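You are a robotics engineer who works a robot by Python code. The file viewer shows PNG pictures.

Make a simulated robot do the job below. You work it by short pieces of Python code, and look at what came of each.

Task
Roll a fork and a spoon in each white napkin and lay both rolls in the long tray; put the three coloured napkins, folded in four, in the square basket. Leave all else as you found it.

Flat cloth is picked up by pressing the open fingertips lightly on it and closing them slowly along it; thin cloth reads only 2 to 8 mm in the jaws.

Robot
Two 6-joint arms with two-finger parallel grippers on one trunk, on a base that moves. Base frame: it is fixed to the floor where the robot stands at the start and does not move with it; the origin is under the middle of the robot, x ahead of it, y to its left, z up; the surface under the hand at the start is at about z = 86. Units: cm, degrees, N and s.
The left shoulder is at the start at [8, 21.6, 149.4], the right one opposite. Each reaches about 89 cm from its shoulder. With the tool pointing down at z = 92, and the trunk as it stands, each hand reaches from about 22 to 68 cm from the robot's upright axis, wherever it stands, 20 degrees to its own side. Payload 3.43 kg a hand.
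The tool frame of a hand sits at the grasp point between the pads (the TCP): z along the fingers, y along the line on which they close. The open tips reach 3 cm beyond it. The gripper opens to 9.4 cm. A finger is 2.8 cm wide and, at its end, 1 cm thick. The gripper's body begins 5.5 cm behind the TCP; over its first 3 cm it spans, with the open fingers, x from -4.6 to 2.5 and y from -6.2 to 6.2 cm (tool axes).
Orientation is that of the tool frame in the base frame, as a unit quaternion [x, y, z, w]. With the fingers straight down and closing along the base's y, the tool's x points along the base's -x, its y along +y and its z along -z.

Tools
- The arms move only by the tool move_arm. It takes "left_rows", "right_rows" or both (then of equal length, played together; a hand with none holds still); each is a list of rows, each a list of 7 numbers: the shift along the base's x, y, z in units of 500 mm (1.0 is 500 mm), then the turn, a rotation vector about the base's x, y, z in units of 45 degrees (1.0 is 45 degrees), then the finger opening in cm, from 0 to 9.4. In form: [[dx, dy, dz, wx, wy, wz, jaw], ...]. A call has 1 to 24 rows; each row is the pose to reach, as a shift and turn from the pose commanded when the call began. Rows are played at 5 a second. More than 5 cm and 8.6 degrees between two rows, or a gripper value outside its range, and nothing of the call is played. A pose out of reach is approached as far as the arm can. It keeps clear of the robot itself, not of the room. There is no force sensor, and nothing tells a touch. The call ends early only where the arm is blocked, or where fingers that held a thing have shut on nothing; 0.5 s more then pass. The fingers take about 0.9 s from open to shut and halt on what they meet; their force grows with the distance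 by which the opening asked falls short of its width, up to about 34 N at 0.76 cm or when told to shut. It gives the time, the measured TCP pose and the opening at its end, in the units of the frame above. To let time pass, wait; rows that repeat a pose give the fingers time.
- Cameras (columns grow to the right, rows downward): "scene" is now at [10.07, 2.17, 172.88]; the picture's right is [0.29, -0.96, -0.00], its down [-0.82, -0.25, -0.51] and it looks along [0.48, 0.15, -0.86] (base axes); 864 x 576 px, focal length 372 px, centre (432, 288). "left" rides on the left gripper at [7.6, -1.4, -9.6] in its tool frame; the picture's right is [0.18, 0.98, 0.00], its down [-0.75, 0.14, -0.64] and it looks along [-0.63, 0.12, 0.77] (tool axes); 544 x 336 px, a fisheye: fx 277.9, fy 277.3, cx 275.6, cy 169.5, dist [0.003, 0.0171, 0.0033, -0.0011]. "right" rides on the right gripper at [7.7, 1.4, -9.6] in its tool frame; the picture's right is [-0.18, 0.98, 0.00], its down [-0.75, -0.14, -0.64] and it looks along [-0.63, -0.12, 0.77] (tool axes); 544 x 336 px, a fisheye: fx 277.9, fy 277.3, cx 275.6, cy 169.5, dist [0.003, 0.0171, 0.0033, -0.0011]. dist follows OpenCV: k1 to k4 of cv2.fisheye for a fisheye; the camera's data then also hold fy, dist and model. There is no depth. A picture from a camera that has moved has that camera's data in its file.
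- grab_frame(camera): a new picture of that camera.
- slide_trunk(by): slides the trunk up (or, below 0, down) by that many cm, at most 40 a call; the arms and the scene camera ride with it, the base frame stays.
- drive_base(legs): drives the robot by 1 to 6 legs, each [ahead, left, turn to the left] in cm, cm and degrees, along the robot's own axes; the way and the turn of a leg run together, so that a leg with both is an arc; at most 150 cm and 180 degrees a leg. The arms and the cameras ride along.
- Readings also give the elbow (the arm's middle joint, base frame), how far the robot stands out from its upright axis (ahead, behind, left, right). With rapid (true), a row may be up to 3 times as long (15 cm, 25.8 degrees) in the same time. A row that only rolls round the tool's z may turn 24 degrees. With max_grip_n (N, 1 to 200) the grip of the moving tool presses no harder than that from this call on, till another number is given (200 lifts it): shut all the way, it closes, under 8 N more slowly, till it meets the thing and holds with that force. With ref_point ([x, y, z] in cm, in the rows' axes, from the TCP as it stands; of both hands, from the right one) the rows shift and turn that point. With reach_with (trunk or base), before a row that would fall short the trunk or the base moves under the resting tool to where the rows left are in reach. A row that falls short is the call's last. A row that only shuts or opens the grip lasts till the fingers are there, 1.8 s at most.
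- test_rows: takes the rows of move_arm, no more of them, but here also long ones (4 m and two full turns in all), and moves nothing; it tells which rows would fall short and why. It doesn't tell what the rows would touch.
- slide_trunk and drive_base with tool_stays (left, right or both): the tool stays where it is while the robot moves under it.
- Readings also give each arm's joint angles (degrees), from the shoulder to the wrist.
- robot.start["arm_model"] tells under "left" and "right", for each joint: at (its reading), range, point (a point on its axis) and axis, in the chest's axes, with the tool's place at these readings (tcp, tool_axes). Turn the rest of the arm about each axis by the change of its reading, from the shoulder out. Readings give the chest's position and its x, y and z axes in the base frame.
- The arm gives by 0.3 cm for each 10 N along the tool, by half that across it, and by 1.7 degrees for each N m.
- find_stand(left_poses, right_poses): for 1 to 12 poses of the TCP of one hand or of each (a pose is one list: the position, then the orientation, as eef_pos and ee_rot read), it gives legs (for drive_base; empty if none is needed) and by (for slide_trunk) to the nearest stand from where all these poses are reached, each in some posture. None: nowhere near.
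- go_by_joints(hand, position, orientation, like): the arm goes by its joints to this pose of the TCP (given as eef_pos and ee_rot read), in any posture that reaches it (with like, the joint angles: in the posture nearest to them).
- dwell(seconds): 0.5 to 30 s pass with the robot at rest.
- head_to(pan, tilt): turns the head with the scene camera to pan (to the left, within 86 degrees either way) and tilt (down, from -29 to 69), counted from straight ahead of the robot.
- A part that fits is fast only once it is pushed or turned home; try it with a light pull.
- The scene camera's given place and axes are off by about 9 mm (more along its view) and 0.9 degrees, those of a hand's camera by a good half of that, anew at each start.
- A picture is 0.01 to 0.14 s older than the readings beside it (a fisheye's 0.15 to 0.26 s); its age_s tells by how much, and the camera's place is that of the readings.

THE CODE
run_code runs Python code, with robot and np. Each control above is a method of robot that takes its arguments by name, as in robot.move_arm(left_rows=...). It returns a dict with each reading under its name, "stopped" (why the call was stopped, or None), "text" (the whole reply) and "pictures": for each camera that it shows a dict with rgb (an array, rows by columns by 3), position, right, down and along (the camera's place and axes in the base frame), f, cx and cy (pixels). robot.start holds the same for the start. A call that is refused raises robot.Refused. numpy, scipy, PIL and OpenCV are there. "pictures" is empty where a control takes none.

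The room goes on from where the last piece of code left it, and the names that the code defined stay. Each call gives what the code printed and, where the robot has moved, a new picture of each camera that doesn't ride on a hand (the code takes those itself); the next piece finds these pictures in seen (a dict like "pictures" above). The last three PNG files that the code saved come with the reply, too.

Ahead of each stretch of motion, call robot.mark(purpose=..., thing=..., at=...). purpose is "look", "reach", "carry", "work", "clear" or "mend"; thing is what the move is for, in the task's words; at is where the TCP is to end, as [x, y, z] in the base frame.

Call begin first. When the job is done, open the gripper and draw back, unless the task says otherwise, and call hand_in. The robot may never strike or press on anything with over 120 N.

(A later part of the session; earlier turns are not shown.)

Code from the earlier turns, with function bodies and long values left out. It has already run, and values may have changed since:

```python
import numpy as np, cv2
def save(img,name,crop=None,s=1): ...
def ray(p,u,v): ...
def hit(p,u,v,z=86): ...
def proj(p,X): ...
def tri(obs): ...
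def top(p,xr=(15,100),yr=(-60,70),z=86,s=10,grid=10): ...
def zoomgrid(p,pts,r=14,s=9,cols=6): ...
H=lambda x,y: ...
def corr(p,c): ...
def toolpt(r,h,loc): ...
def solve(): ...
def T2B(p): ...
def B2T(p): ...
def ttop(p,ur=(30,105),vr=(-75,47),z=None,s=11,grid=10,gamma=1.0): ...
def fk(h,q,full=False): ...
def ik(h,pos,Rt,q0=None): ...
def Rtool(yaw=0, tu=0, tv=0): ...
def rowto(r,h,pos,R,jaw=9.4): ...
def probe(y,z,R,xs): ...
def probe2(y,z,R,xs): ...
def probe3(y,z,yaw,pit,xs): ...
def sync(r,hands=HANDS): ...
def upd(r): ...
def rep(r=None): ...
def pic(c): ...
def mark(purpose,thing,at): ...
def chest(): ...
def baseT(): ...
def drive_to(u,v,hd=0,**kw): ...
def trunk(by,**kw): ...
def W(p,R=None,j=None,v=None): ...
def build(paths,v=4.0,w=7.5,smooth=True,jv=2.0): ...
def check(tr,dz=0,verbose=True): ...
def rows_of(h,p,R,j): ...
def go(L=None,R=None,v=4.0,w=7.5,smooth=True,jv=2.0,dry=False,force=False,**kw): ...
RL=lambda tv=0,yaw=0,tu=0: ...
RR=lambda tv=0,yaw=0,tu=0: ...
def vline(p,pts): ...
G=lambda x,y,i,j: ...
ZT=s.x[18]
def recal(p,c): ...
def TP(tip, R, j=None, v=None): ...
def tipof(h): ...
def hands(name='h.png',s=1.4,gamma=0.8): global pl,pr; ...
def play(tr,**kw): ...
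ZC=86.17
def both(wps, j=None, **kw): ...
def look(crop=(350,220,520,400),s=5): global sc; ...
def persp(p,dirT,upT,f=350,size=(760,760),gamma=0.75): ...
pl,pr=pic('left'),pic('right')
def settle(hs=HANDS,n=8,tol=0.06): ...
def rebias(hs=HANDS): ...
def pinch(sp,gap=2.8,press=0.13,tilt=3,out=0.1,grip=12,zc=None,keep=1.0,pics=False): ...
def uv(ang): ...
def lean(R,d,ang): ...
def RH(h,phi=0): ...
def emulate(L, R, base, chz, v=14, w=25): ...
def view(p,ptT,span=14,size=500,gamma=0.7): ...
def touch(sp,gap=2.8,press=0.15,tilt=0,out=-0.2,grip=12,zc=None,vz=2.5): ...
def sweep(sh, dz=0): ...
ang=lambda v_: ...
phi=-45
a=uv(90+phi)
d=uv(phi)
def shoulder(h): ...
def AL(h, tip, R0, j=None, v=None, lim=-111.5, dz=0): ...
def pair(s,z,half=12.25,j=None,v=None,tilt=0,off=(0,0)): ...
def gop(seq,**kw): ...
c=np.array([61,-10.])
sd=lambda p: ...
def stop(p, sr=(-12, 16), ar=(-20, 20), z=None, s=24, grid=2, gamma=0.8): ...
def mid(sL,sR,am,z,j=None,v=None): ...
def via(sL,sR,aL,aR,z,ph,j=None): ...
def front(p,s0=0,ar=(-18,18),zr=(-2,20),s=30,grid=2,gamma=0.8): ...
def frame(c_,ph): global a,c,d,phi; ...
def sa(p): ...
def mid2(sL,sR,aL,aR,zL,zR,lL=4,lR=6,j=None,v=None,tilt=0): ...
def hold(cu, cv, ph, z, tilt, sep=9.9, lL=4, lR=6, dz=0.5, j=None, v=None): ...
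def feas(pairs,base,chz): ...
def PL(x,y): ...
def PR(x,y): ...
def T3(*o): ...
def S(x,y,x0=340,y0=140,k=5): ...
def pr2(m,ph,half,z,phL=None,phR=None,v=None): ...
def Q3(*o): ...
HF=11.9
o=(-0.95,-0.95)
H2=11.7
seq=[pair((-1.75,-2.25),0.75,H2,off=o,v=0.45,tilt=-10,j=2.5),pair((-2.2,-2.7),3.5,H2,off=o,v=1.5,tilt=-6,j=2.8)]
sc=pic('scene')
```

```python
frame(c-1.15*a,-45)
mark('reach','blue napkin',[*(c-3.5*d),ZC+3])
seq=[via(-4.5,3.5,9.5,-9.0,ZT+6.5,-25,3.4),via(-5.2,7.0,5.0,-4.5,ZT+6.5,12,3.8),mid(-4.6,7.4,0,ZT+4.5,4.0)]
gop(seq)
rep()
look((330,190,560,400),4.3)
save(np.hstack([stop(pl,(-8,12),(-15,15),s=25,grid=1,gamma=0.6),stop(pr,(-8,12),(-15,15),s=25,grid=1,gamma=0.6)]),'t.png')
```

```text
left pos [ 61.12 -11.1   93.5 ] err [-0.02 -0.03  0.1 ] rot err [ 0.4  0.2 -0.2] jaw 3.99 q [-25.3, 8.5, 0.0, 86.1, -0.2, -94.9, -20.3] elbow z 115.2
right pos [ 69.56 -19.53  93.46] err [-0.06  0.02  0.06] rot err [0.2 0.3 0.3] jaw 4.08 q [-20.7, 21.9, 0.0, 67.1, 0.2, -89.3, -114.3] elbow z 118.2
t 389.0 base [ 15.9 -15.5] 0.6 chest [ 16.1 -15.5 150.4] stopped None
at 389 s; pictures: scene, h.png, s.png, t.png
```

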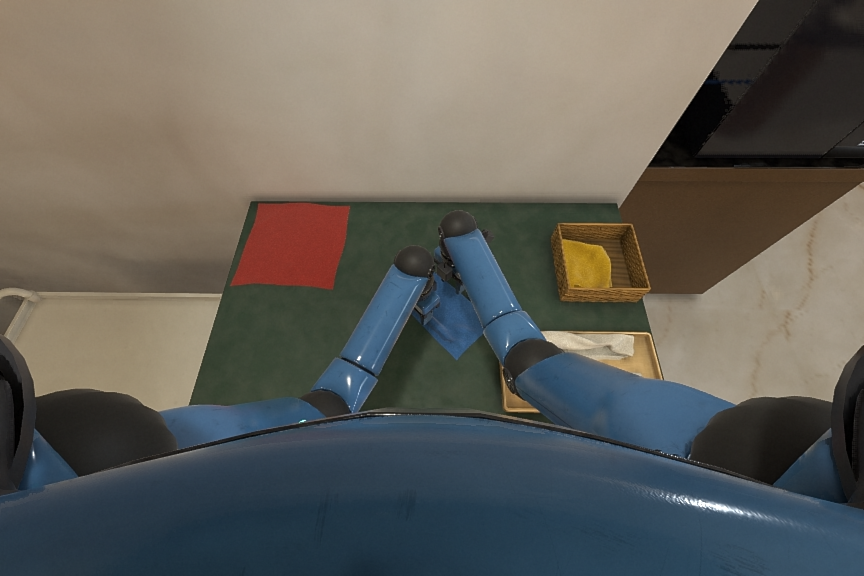

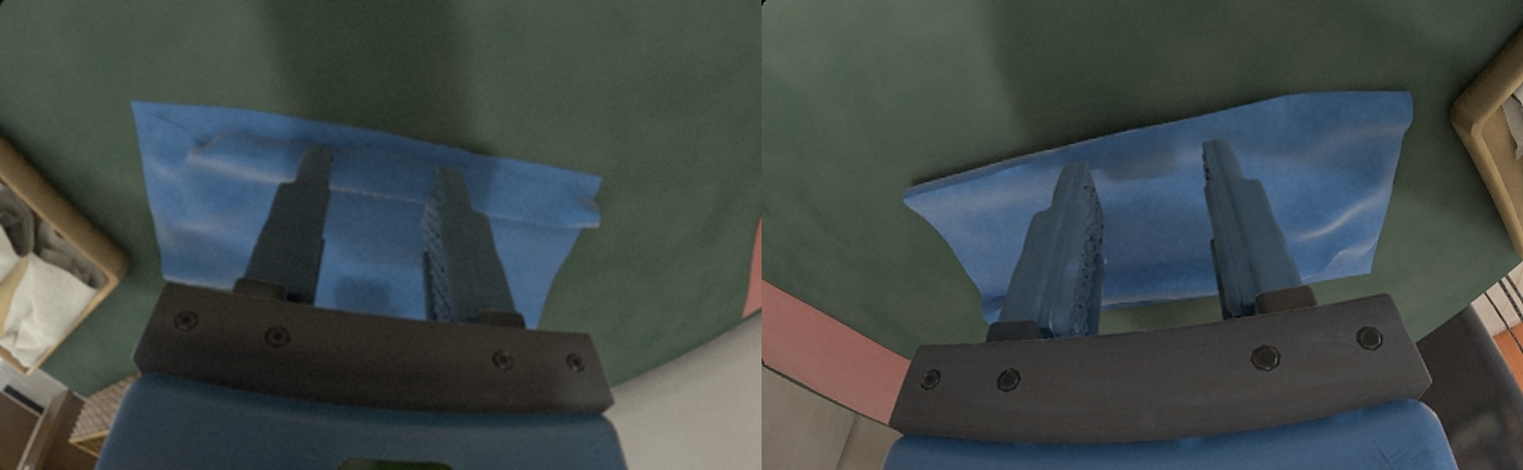

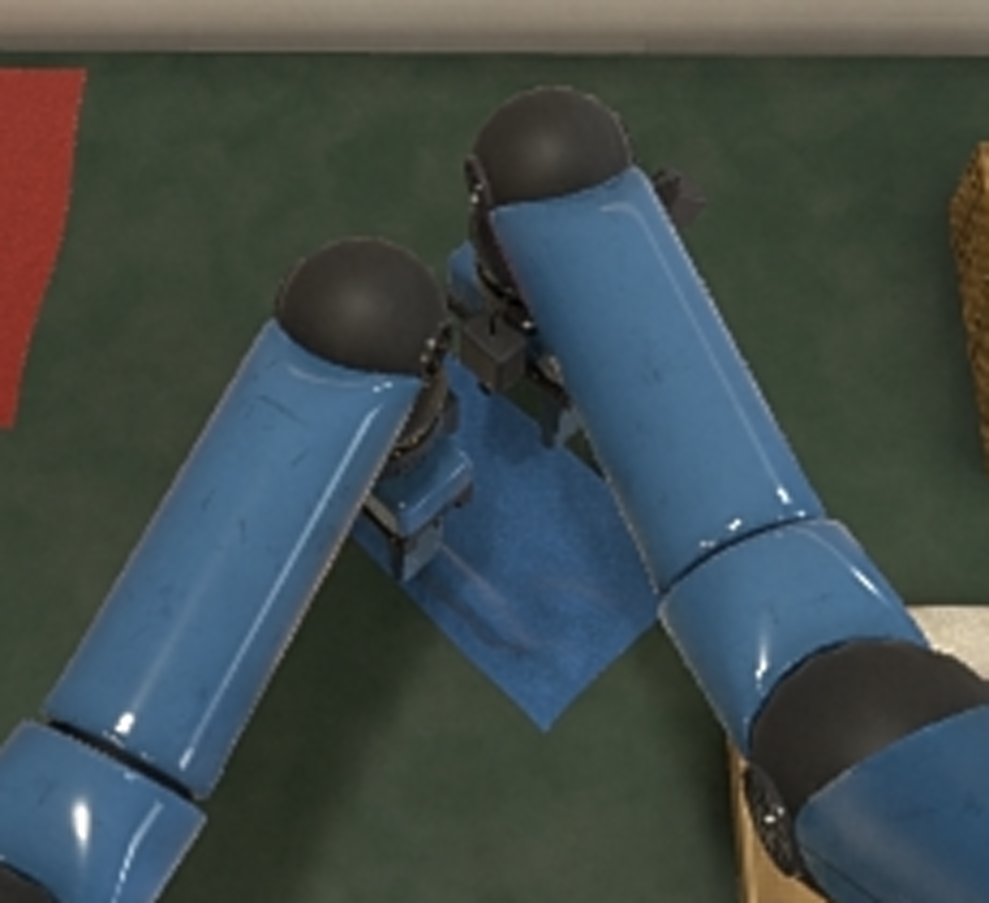

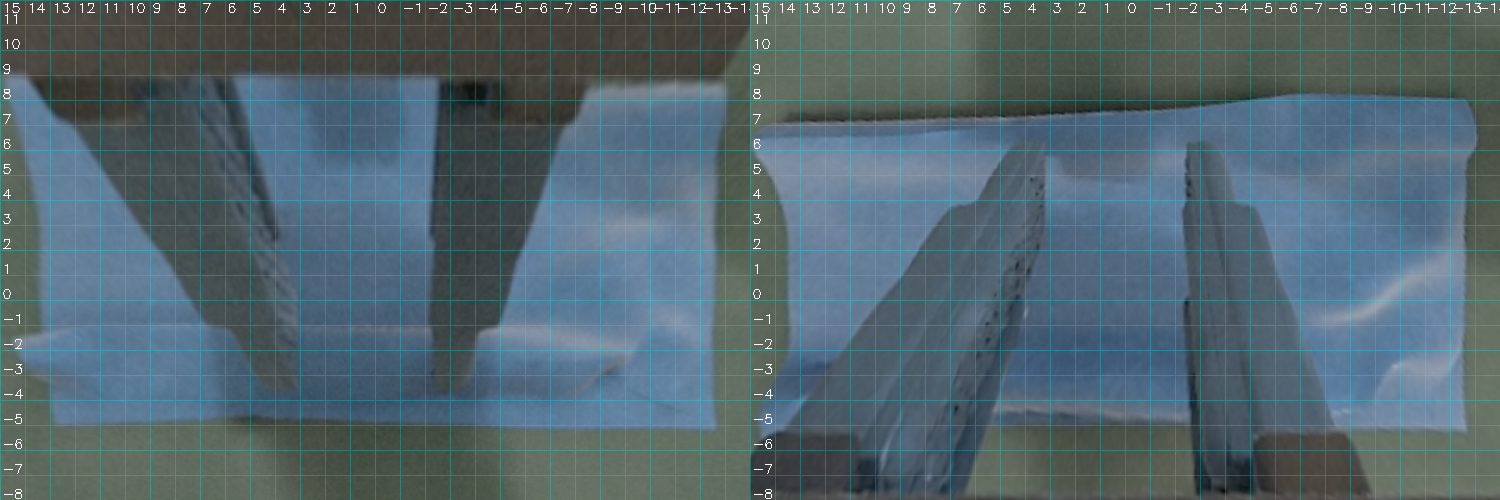

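```python
save(stop(pl,(-7,3),(-15,15),s=50,grid=1,gamma=0.6),'t.png')
save(stop(pr,(-7,3),(-15,15),s=50,grid=1,gamma=0.6),'t2.png')
im=view(pl,[*(c+11*a-3*d),ZT+0.5],span=10,size=750,gamma=0.6);im2=view(pl,[*(c-9*a-3*d),ZT+0.5],span=10,size=750,gamma=0.6)
def enh(im):
    im=im.astype(float);g=im[...,2];m=cv2.GaussianBlur(im,(0,0),40);return np.clip(128+(cv2.GaussianBlur(im,(0,0),2)-m)*5,0,255)
save(np.hstack([enh(im),enh(im2)]),'v.png')
```

```text
at 389 s; pictures: t.png, t2.png, v.png
```

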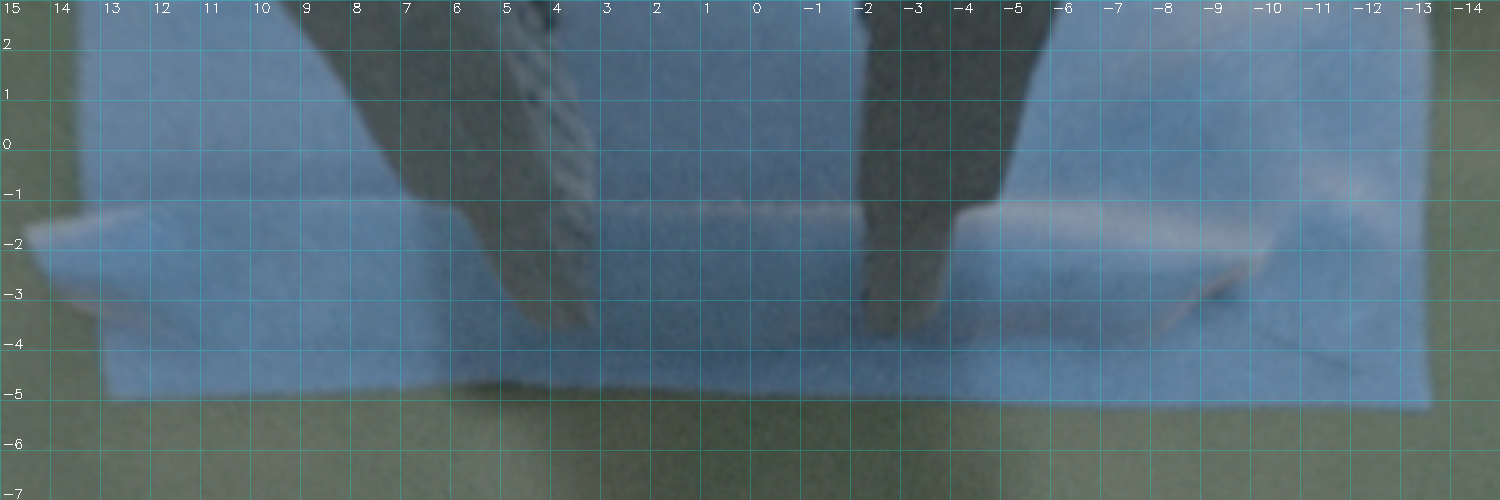

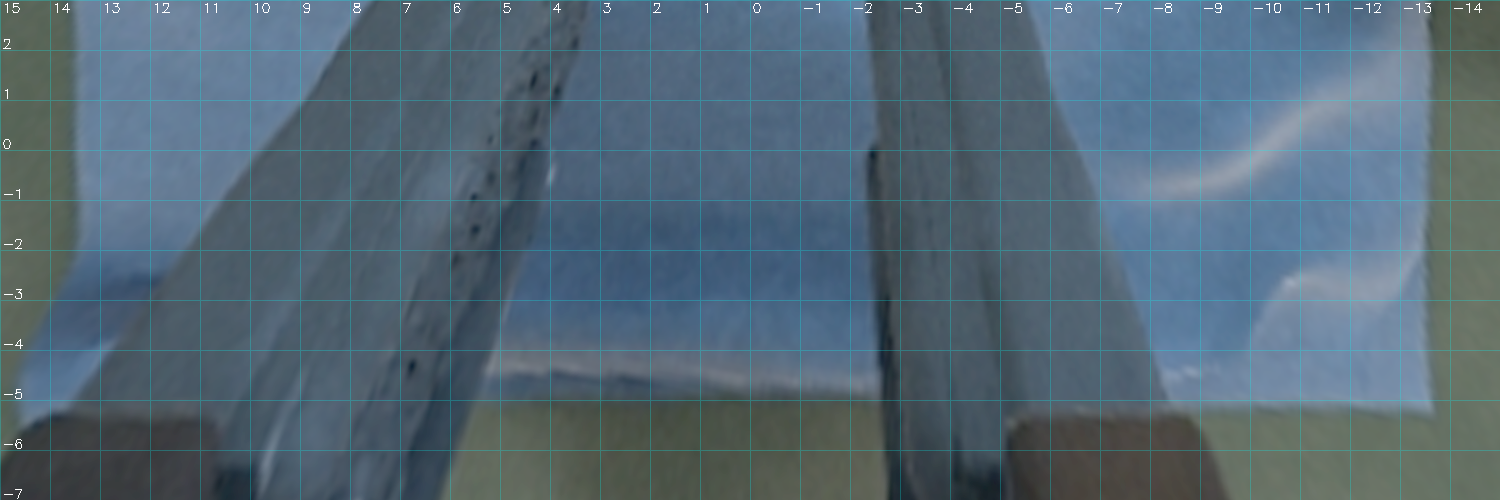

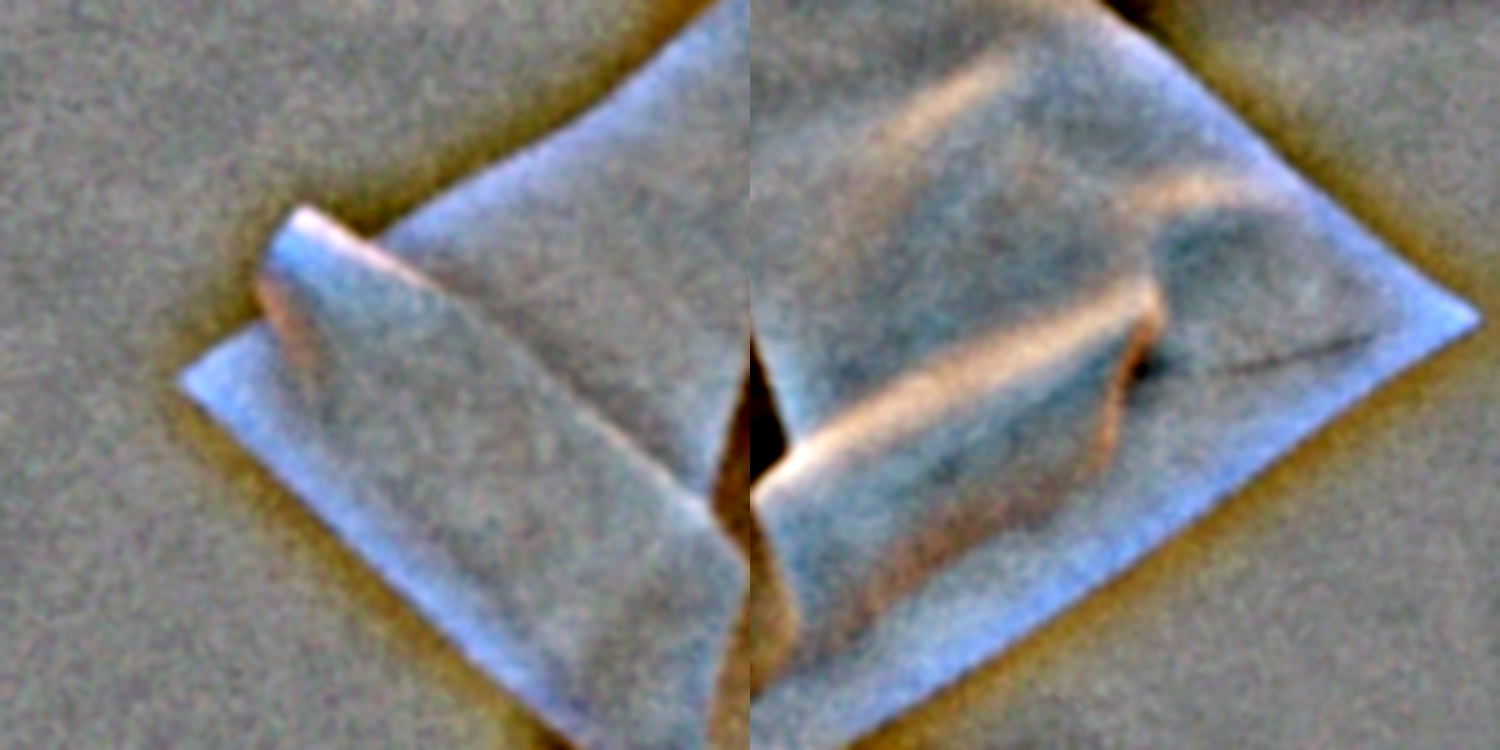

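```python
gop([mid2(-3.9,7.3,0,0,2.2,2.2,3.5,0,j=4.0,v=2.5),mid2(-3.9,7.3,0,0,0.14,0.18,3.5,0,j=4.0,v=0.8)],max_grip_n=14)
rep();hands('h0.png')
sweep({'left':0*d,'right':0*d})
hands()
save(stop(pl,(-7,10),(-15,15),s=45,grid=1,gamma=0.6),'t.png')
```

```text
left pos [ 61.53 -11.4   89.2 ] err [0.03 0.04 0.16] rot err [ 0.   0.1 -0.2] jaw 3.99 q [-24.7, 8.1, 0.0, 78.8, 1.2, -83.7, -20.9] elbow z 115.1
right pos [ 69.53 -19.45  89.22] err [-0.02  0.03  0.14] rot err [0.2 0.3 0.2] jaw 3.96 q [-20.8, 23.8, 0.0, 56.4, 0.3, -80.4, -114.2] elbow z 118.8
t 390.4 base [ 15.9 -15.5] 0.6 chest [ 16.1 -15.5 150.4] stopped None
left pos [ 61.5  -11.44  89.21] err [-0.   -0.    0.17] rot err [-0.  -0.  -0.1] jaw 0.24 q [-24.8, 7.9, 0.0, 79.0, 1.3, -83.6, -20.8] elbow z 115.1
right pos [ 69.45 -19.4   89.23] err [-0.1   0.09  0.15] rot err [-0.2  0.4  0.2] jaw 0.3 q [-21.0, 23.8, 0.0, 56.5, -0.1, -80.7, -113.9] elbow z 118.8
t 396.0 base [ 15.9 -15.5] 0.6 chest [ 16.1 -15.5 150.4] stopped None
at 396 s; pictures: scene, h0.png, h.png, t.png
```

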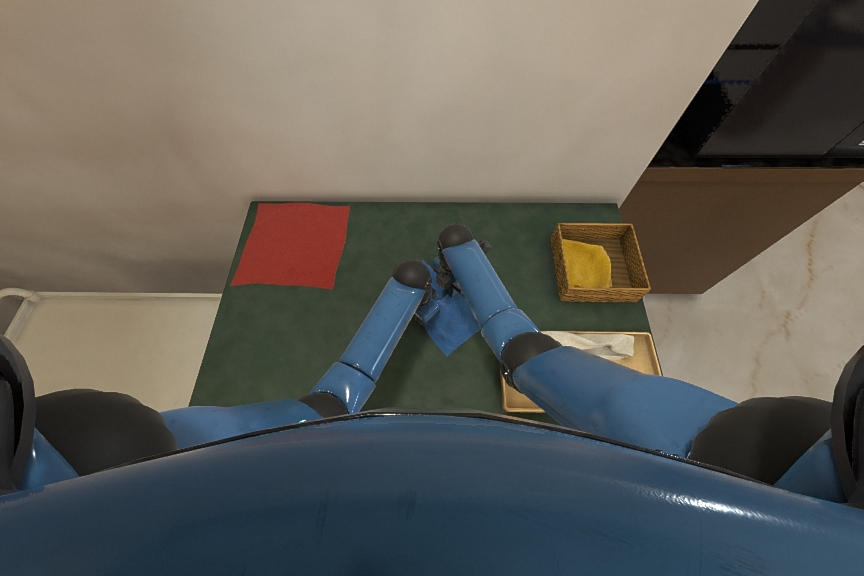

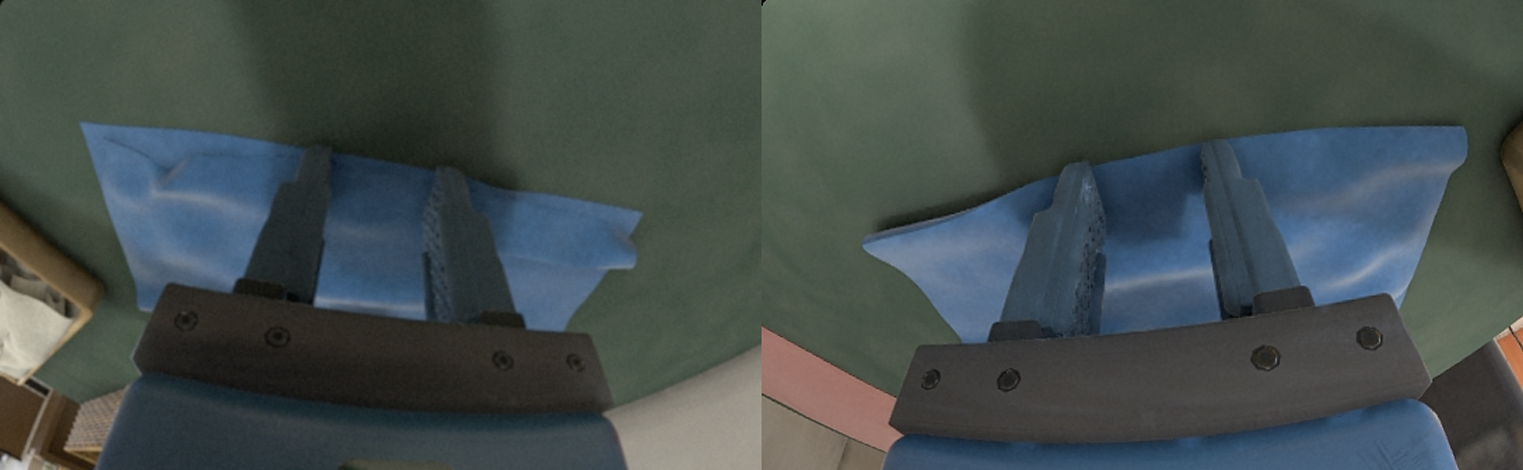

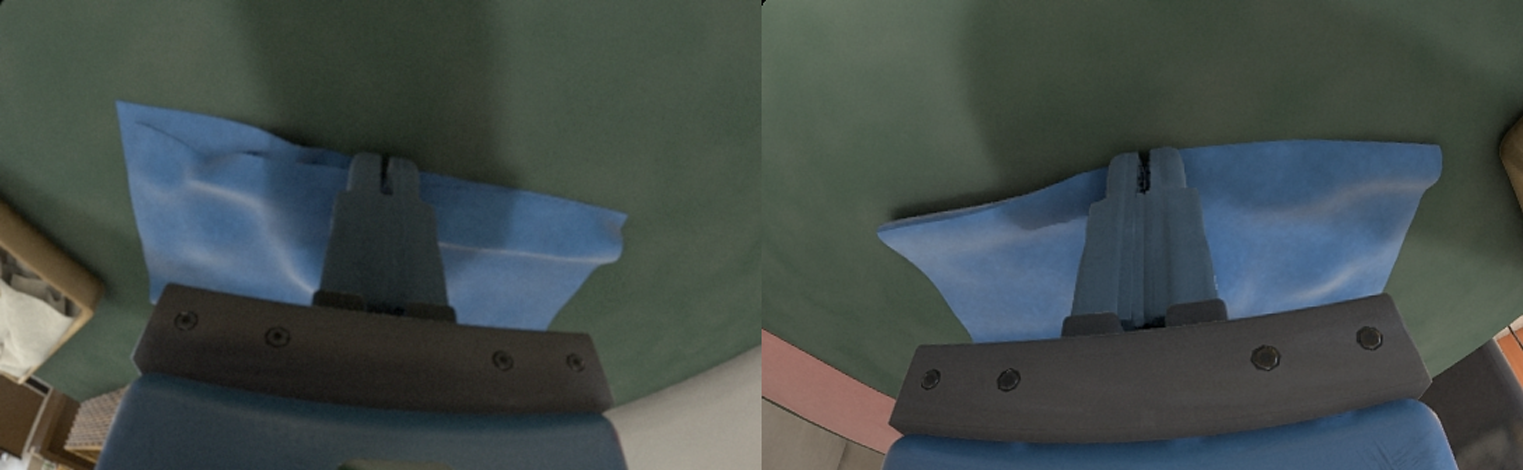

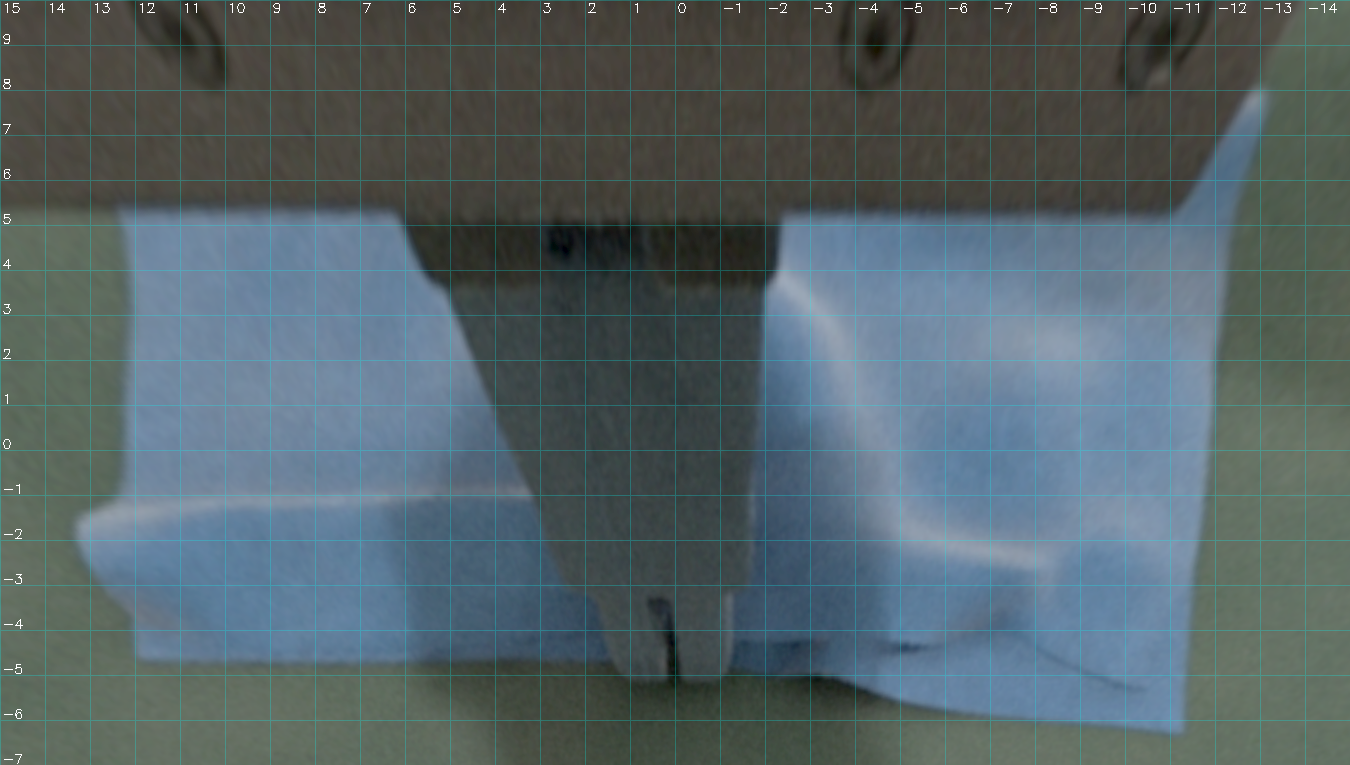

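```python
mark('work','blue napkin',[*(c-3.9*d),ZT+18])
m0=c+1.7*d
gop([hold(*m0,phi,3.8,0,sep=11.2,lL=3.5,lR=1,dz=0,v=1.5)])
rep();hands()
```

```text
left pos [ 61.5  -11.44  92.77] err [-0.   -0.    0.07] rot err [-0.1  0.1 -0.2] jaw 0.24 q [-24.8, 7.3, 0.0, 86.3, 1.3, -90.4, -20.6] elbow z 115.0
right pos [ 69.53 -19.5   92.77] err [-0.06  0.02  0.07] rot err [0.2 0.1 0.1] jaw 0.3 q [-20.4, 22.2, 0.0, 65.5, 1.1, -88.2, -114.5] elbow z 118.3
t 397.2 base [ 15.9 -15.5] 0.6 chest [ 16.2 -15.5 150.4] stopped None
at 397 s; pictures: scene, h.png
```

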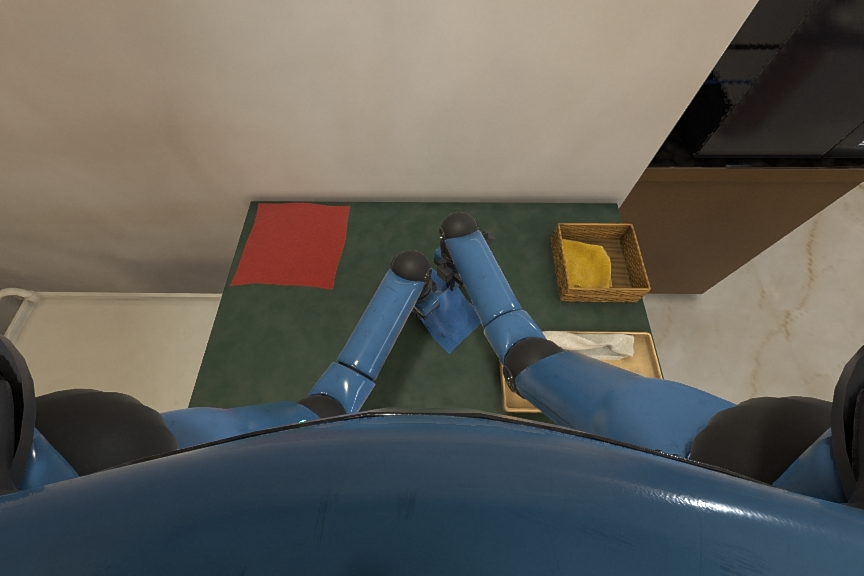

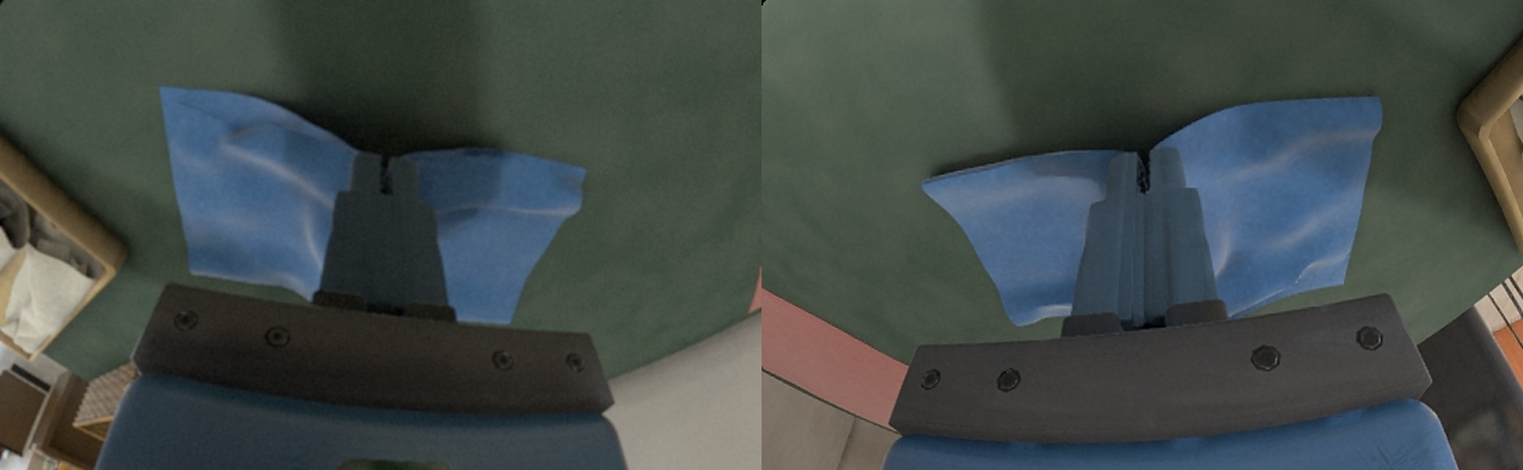

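```python
SEP=11.2;kb=dict(sep=SEP,lL=3.0,lR=2.0,dz=0)
gop([hold(*m0,phi,9,-2,v=2,**kb),hold(*m0,phi,15,-8,v=2.2,**kb)])
hands('h0.png')
mark('carry','blue napkin',[82,-52.5,ZT+5])
gop([hold(65.3,-19,-66,21.5,-20,**kb),hold(65.4,-23.8,-90,26,-30,**kb)],v=3,w=6)
rep()
look((330,120,560,400),3.4)
```

```text
left pos [ 63.9  -18.08 114.61] err [ 0.   -0.04  0.11] rot err [ 0.4 -0.1 -0.3] jaw 0.24 q [-38.4, 10.8, 0.0, 117.6, -16.1, -101.8, -60.1] elbow z 115.5
right pos [ 63.89 -29.51 114.6 ] err [-0.01 -0.    0.1 ] rot err [0.1 0.2 0.3] jaw 0.3 q [-12.5, 0.3, 0.0, 131.0, -4.2, -101.6, -79.9] elbow z 114.2
t 401.6 base [ 15.9 -15.5] 0.6 chest [ 16.2 -15.5 150.4] stopped None
at 402 s; pictures: scene, h0.png, h.png, s.png
```

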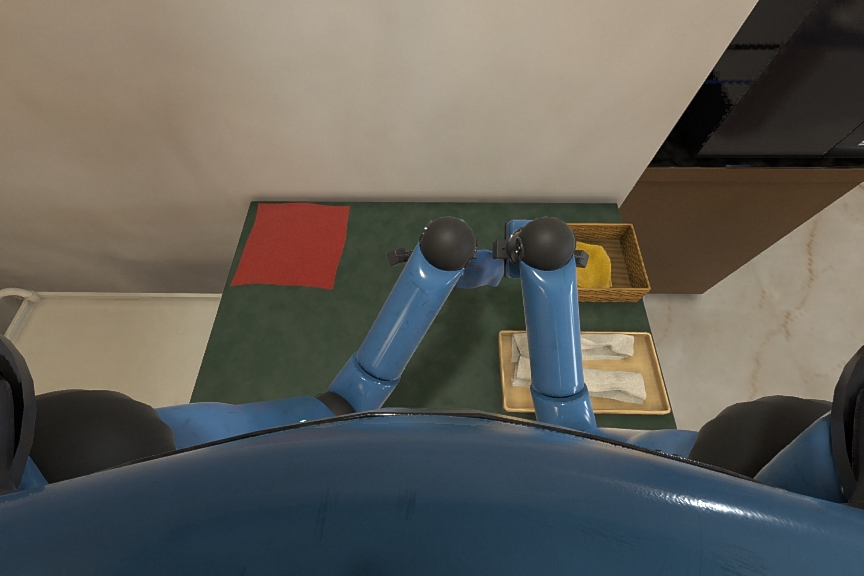

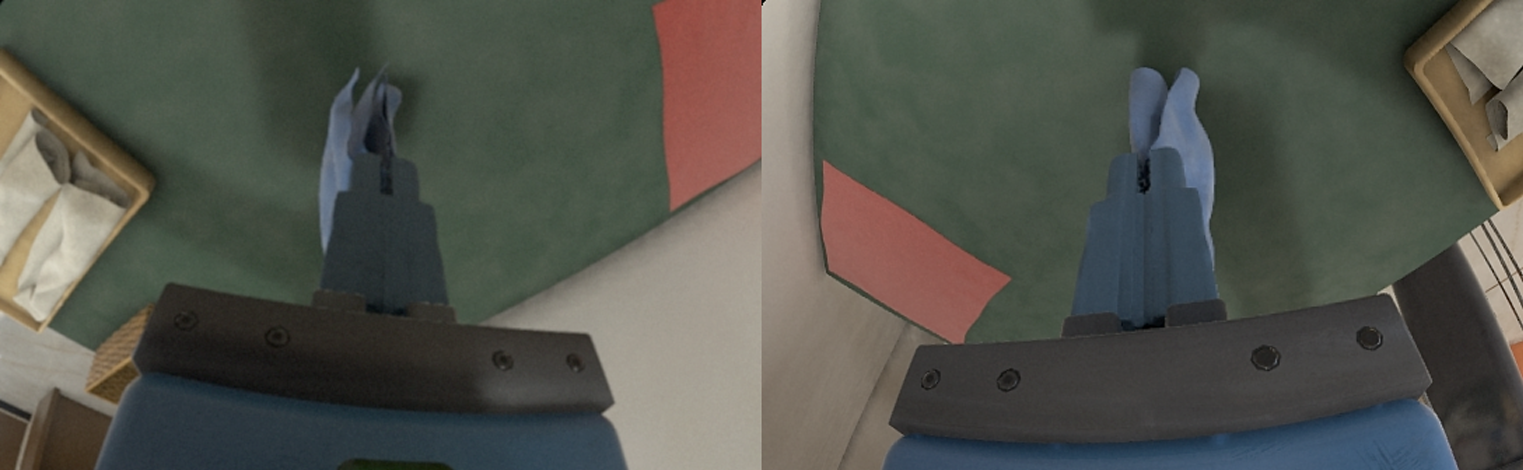

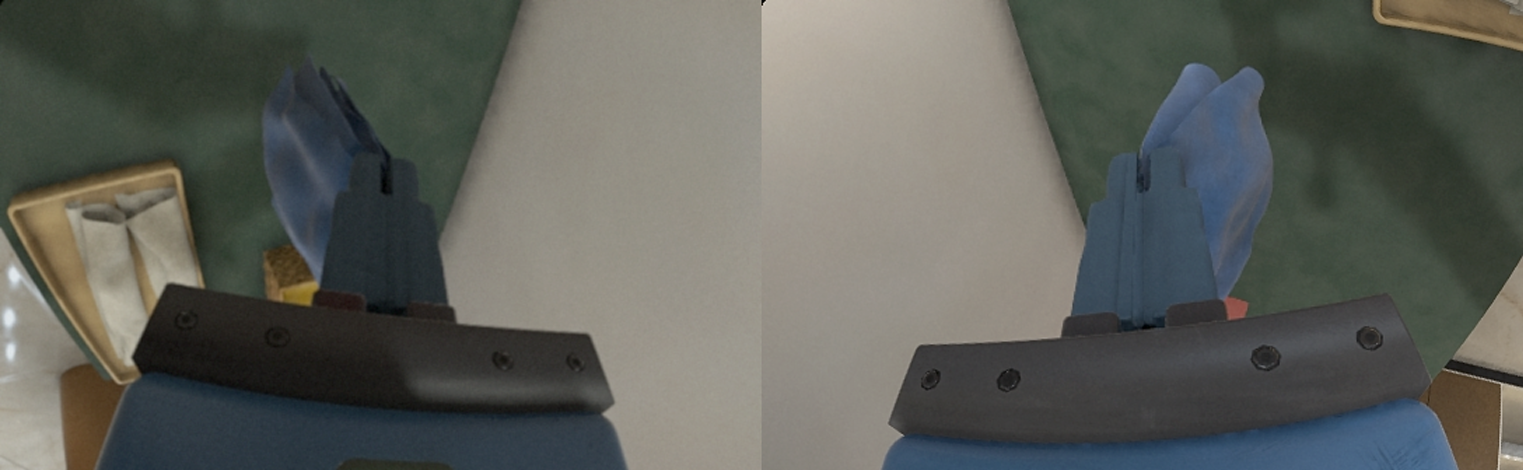

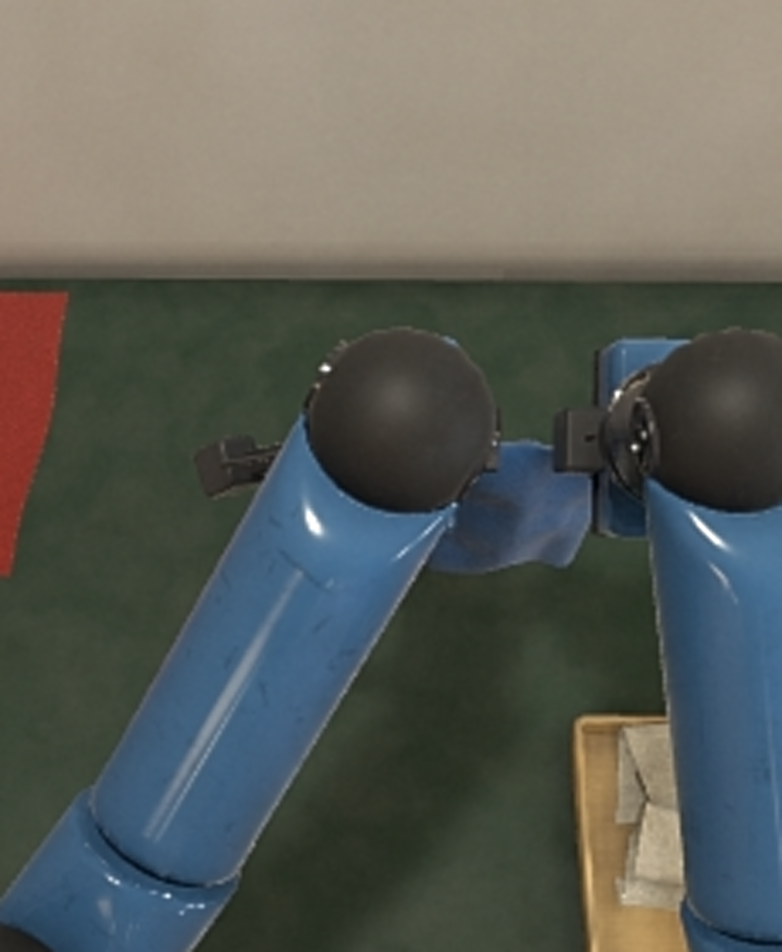

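```python
def drive_path(pts):
    u0,v0,h0=baseT();t=-np.radians(h0);M=np.array([[np.cos(t),-np.sin(t)],[np.sin(t),np.cos(t)]]);p=np.array([u0,v0]);legs=[]
    for q in pts: dd=M@(np.array(q,float)-p);legs.append([float(dd[0]),float(dd[1]),0.0]);p=np.array(q,float)
    r=robot.drive_base(legs=legs);upd(r);sync(r);rep()
drive_path([(12.1,-32),(12.1,-50)])
print(tipof('left'),tipof('right'))
look((380,140,580,340),4.5)
```

```text
left pos [ 59.87 -52.49 114.58] err [0. 0. 0.] rot err [0. 0. 0.] jaw 0.24 q [-38.3, 10.8, 0.0, 117.6, -16.0, -101.8, -60.0] elbow z 115.5
right pos [ 59.86 -63.92 114.64] err [0. 0. 0.] rot err [0. 0. 0.] jaw 0.3 q [-12.6, 0.3, 0.0, 131.0, -4.2, -101.7, -80.0] elbow z 114.2
t 405.5 base [ 12.1 -50.2] 0.3 chest [ 12.1 -50.  150.4] stopped None
[ 61.3635807  -52.64053867 111.98260258] [ 61.35336277 -63.80900161 112.03805297]
at 406 s; pictures: scene, h.png, s.png
```

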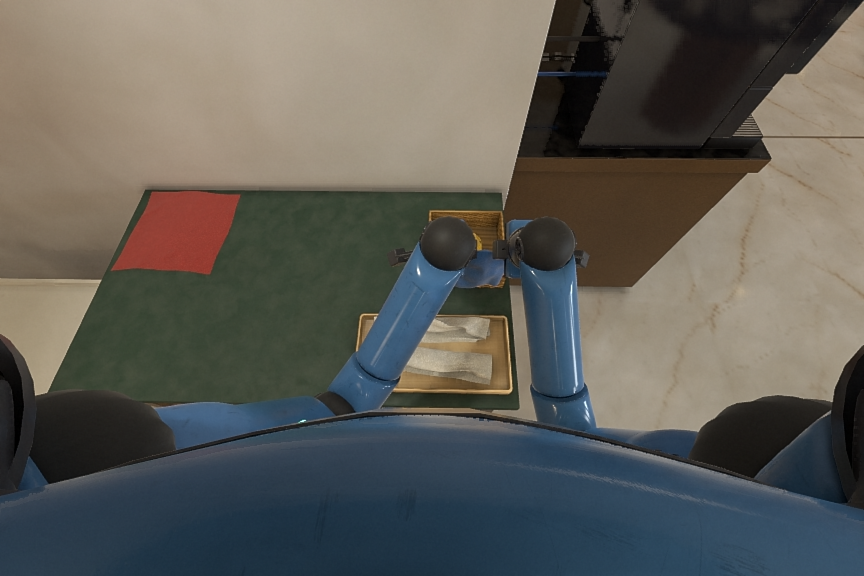

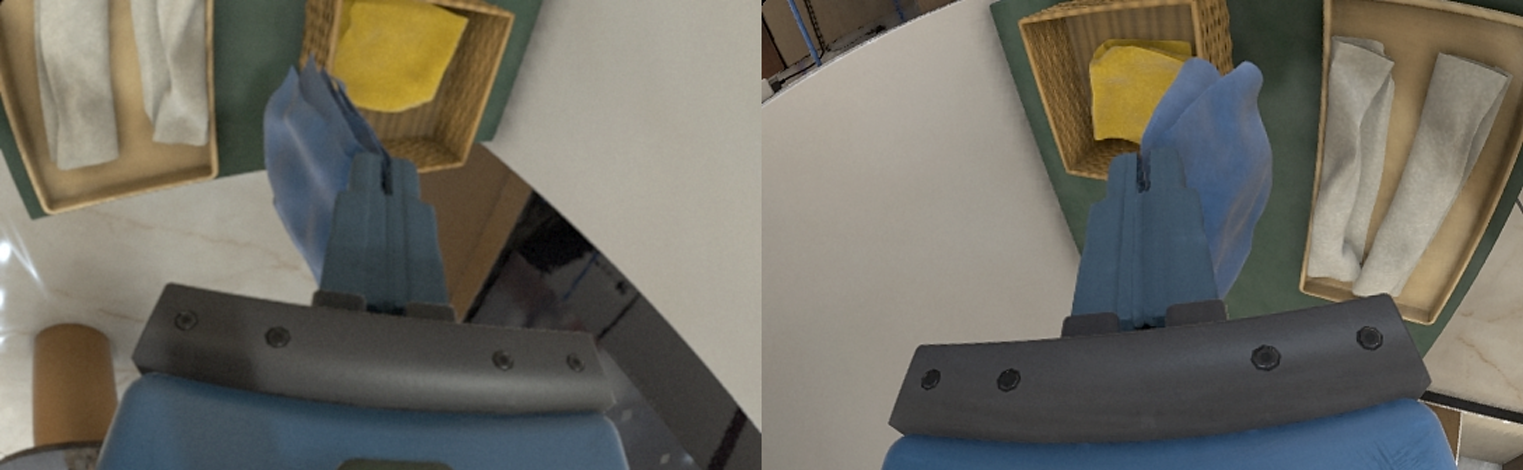

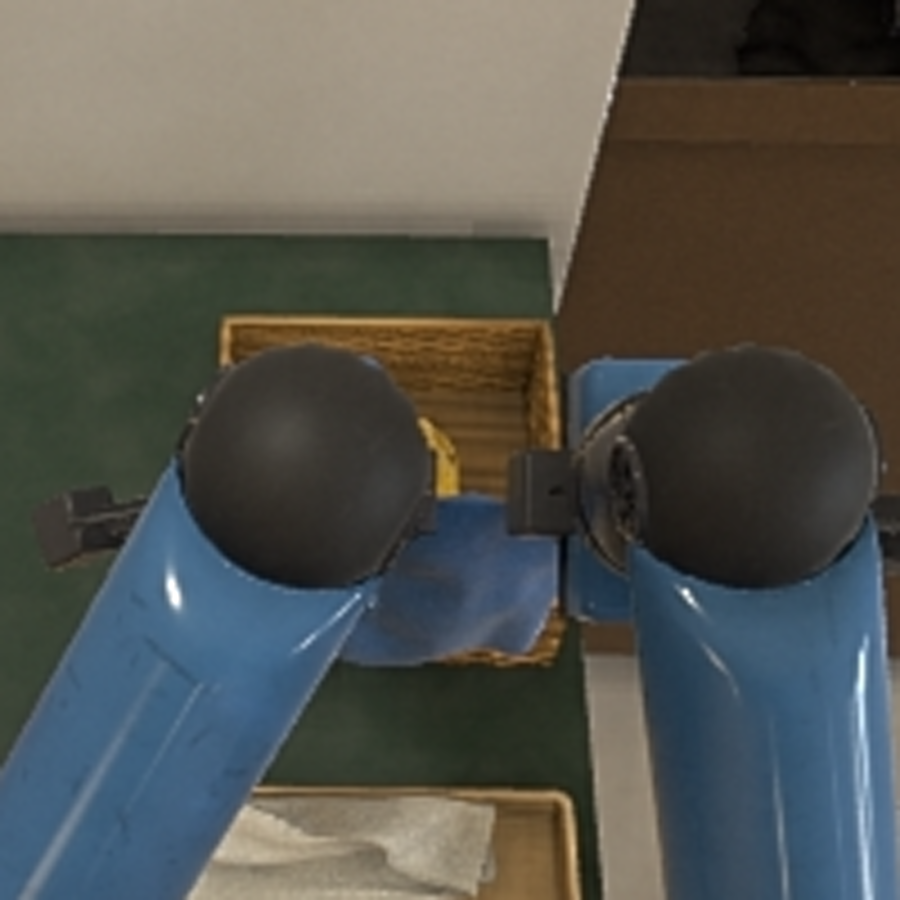

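```python
trunk(-6)
vb=-57.8
PATH=[(65,17.0,-28,2),(70,13.4,-25,2),(74.3,9.2,-23,2),(77.7,5.5,-22,1.5),(80.6,2.9,-22,1.0)]
gop([hold(u_,vb,-90,z_,t_,v=v_,**kb) for u_,z_,t_,v_ in PATH])
rep()
look((380,140,580,320),5)
```

```text
left pos [ 79.41 -52.1   91.36] err [-0.07 -0.05 -0.22] rot err [-0.1  0.3  0.2] jaw 0.24 q [-23.7, 38.6, 0.0, 43.5, -6.5, -60.9, -65.0] elbow z 118.5
right pos [ 79.48 -63.46  91.52] err [ 0.01  0.05 -0.06] rot err [-0.1 -0.1 -0.1] jaw 0.3 q [-8.1, 28.1, 0.0, 62.0, -1.4, -67.8, -81.6] elbow z 114.2
t 412.3 base [ 12.1 -50.2] 0.3 chest [ 12.1 -50.4 144.5] stopped None
at 412 s; pictures: scene, h.png, s.png
```

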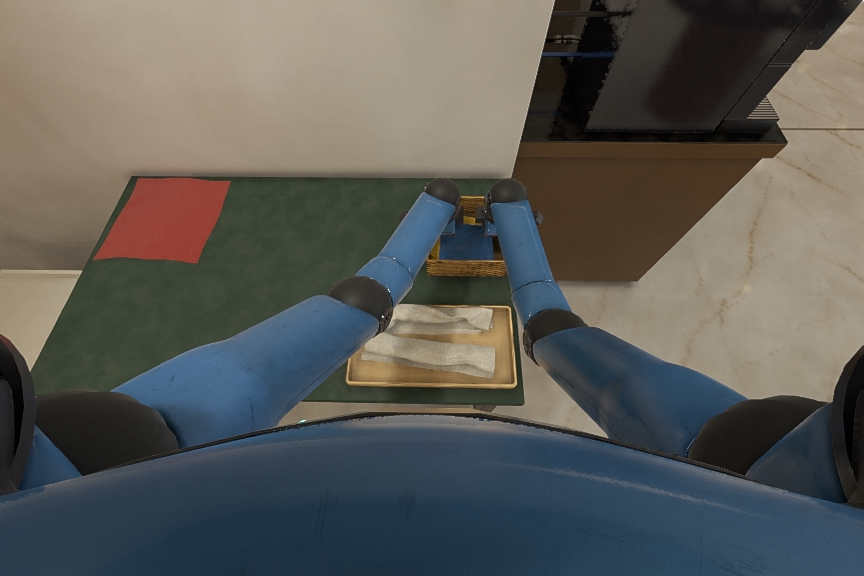

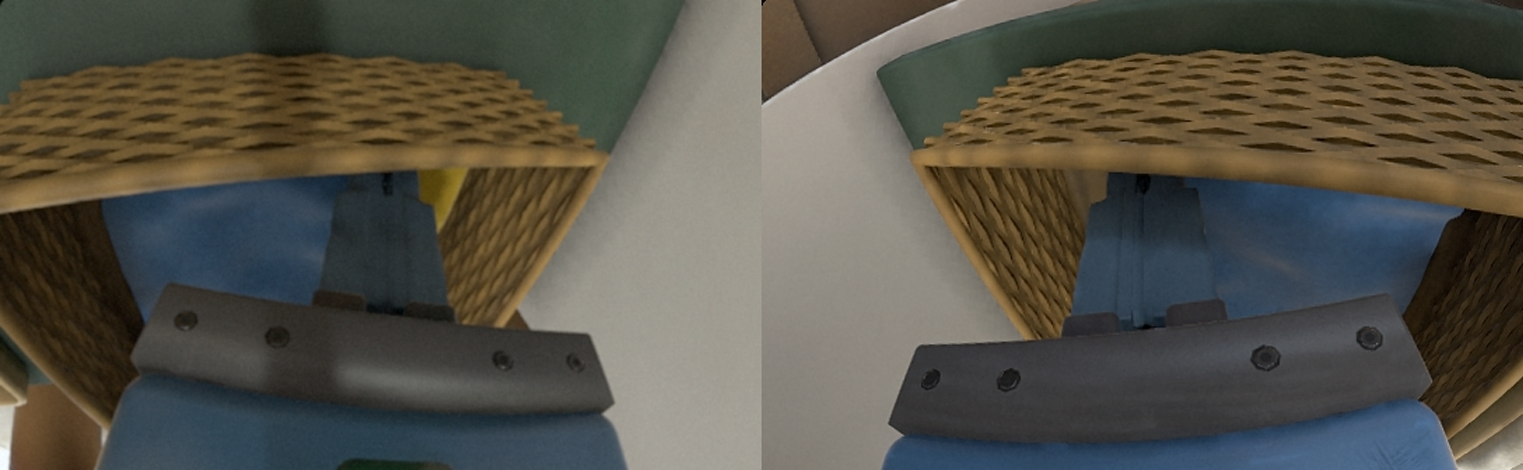

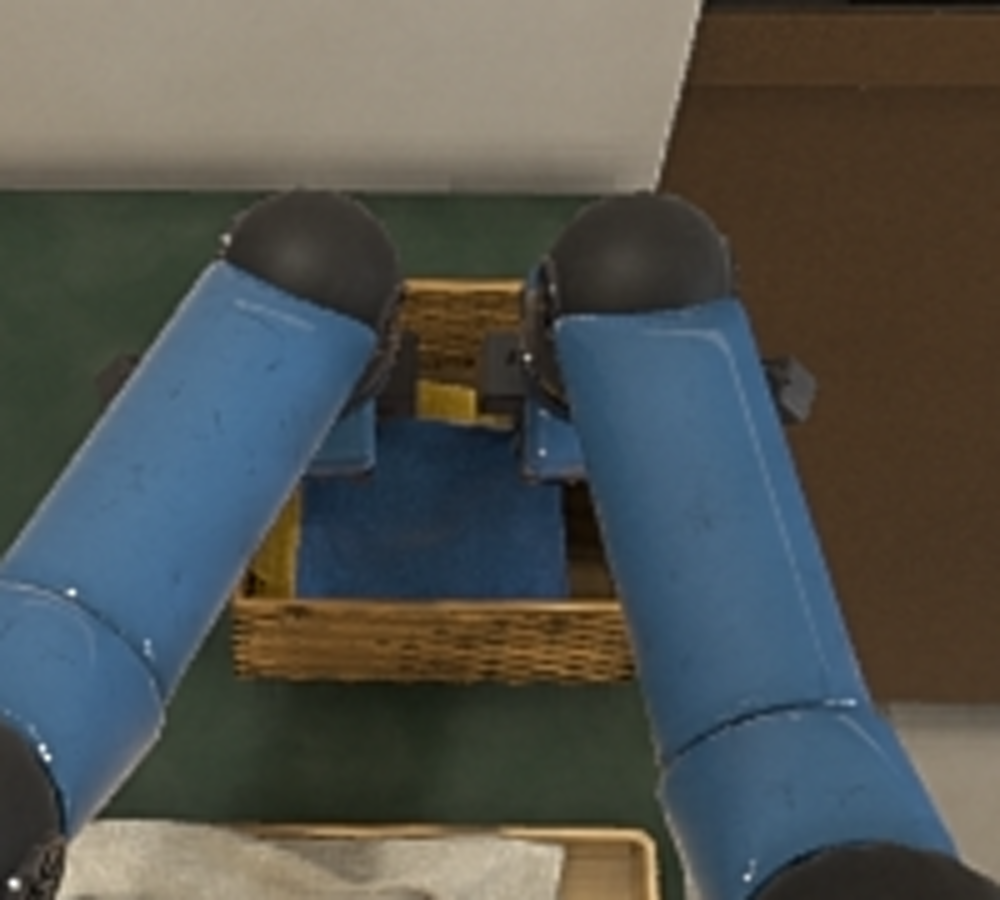

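```python
mark('clear','blue napkin',[77,-50,ZT+19])
k2=dict(lL=3.0,lR=2.0,dz=0)
gop([hold(81.3,vb,-90,3.0,-22,j=1.8,v=0.35,sep=SEP,**k2),hold(82.0,vb,-90,6.0,-22,j=1.8,v=1.5,sep=SEP,**k2),hold(80,vb,-90,11.5,-20,j=2.8,v=3,sep=12,**k2),hold(77,vb,-90,16,-17,j=2.8,sep=16,**k2)],max_grip_n=200)
rep()
look((380,140,580,320),5)
save(np.hstack([ttop(p_,(64,90),(-70,-45),z=ZT+2,s=20,grid=2,gamma=0.6) for p_ in (pl,pr,sc)]),'t.png')
```

```text
left pos [ 76.12 -49.71 104.67] err [-0.   -0.07 -0.1 ] rot err [ 0.2 -0.2  0. ] jaw 2.91 q [-22.1, 33.3, 0.0, 77.9, -3.6, -94.1, -69.6] elbow z 116.2
right pos [ 76.11 -65.86 104.68] err [-0.01  0.05 -0.09] rot err [ 0.   0.2 -0.1] jaw 2.91 q [-5.6, 27.3, 0.0, 88.2, 0.2, -98.5, -84.1] elbow z 114.0
t 415.5 base [ 12.1 -50.2] 0.3 chest [ 12.1 -50.4 144.5] stopped None
at 416 s; pictures: scene, h.png, s.png, t.png
```

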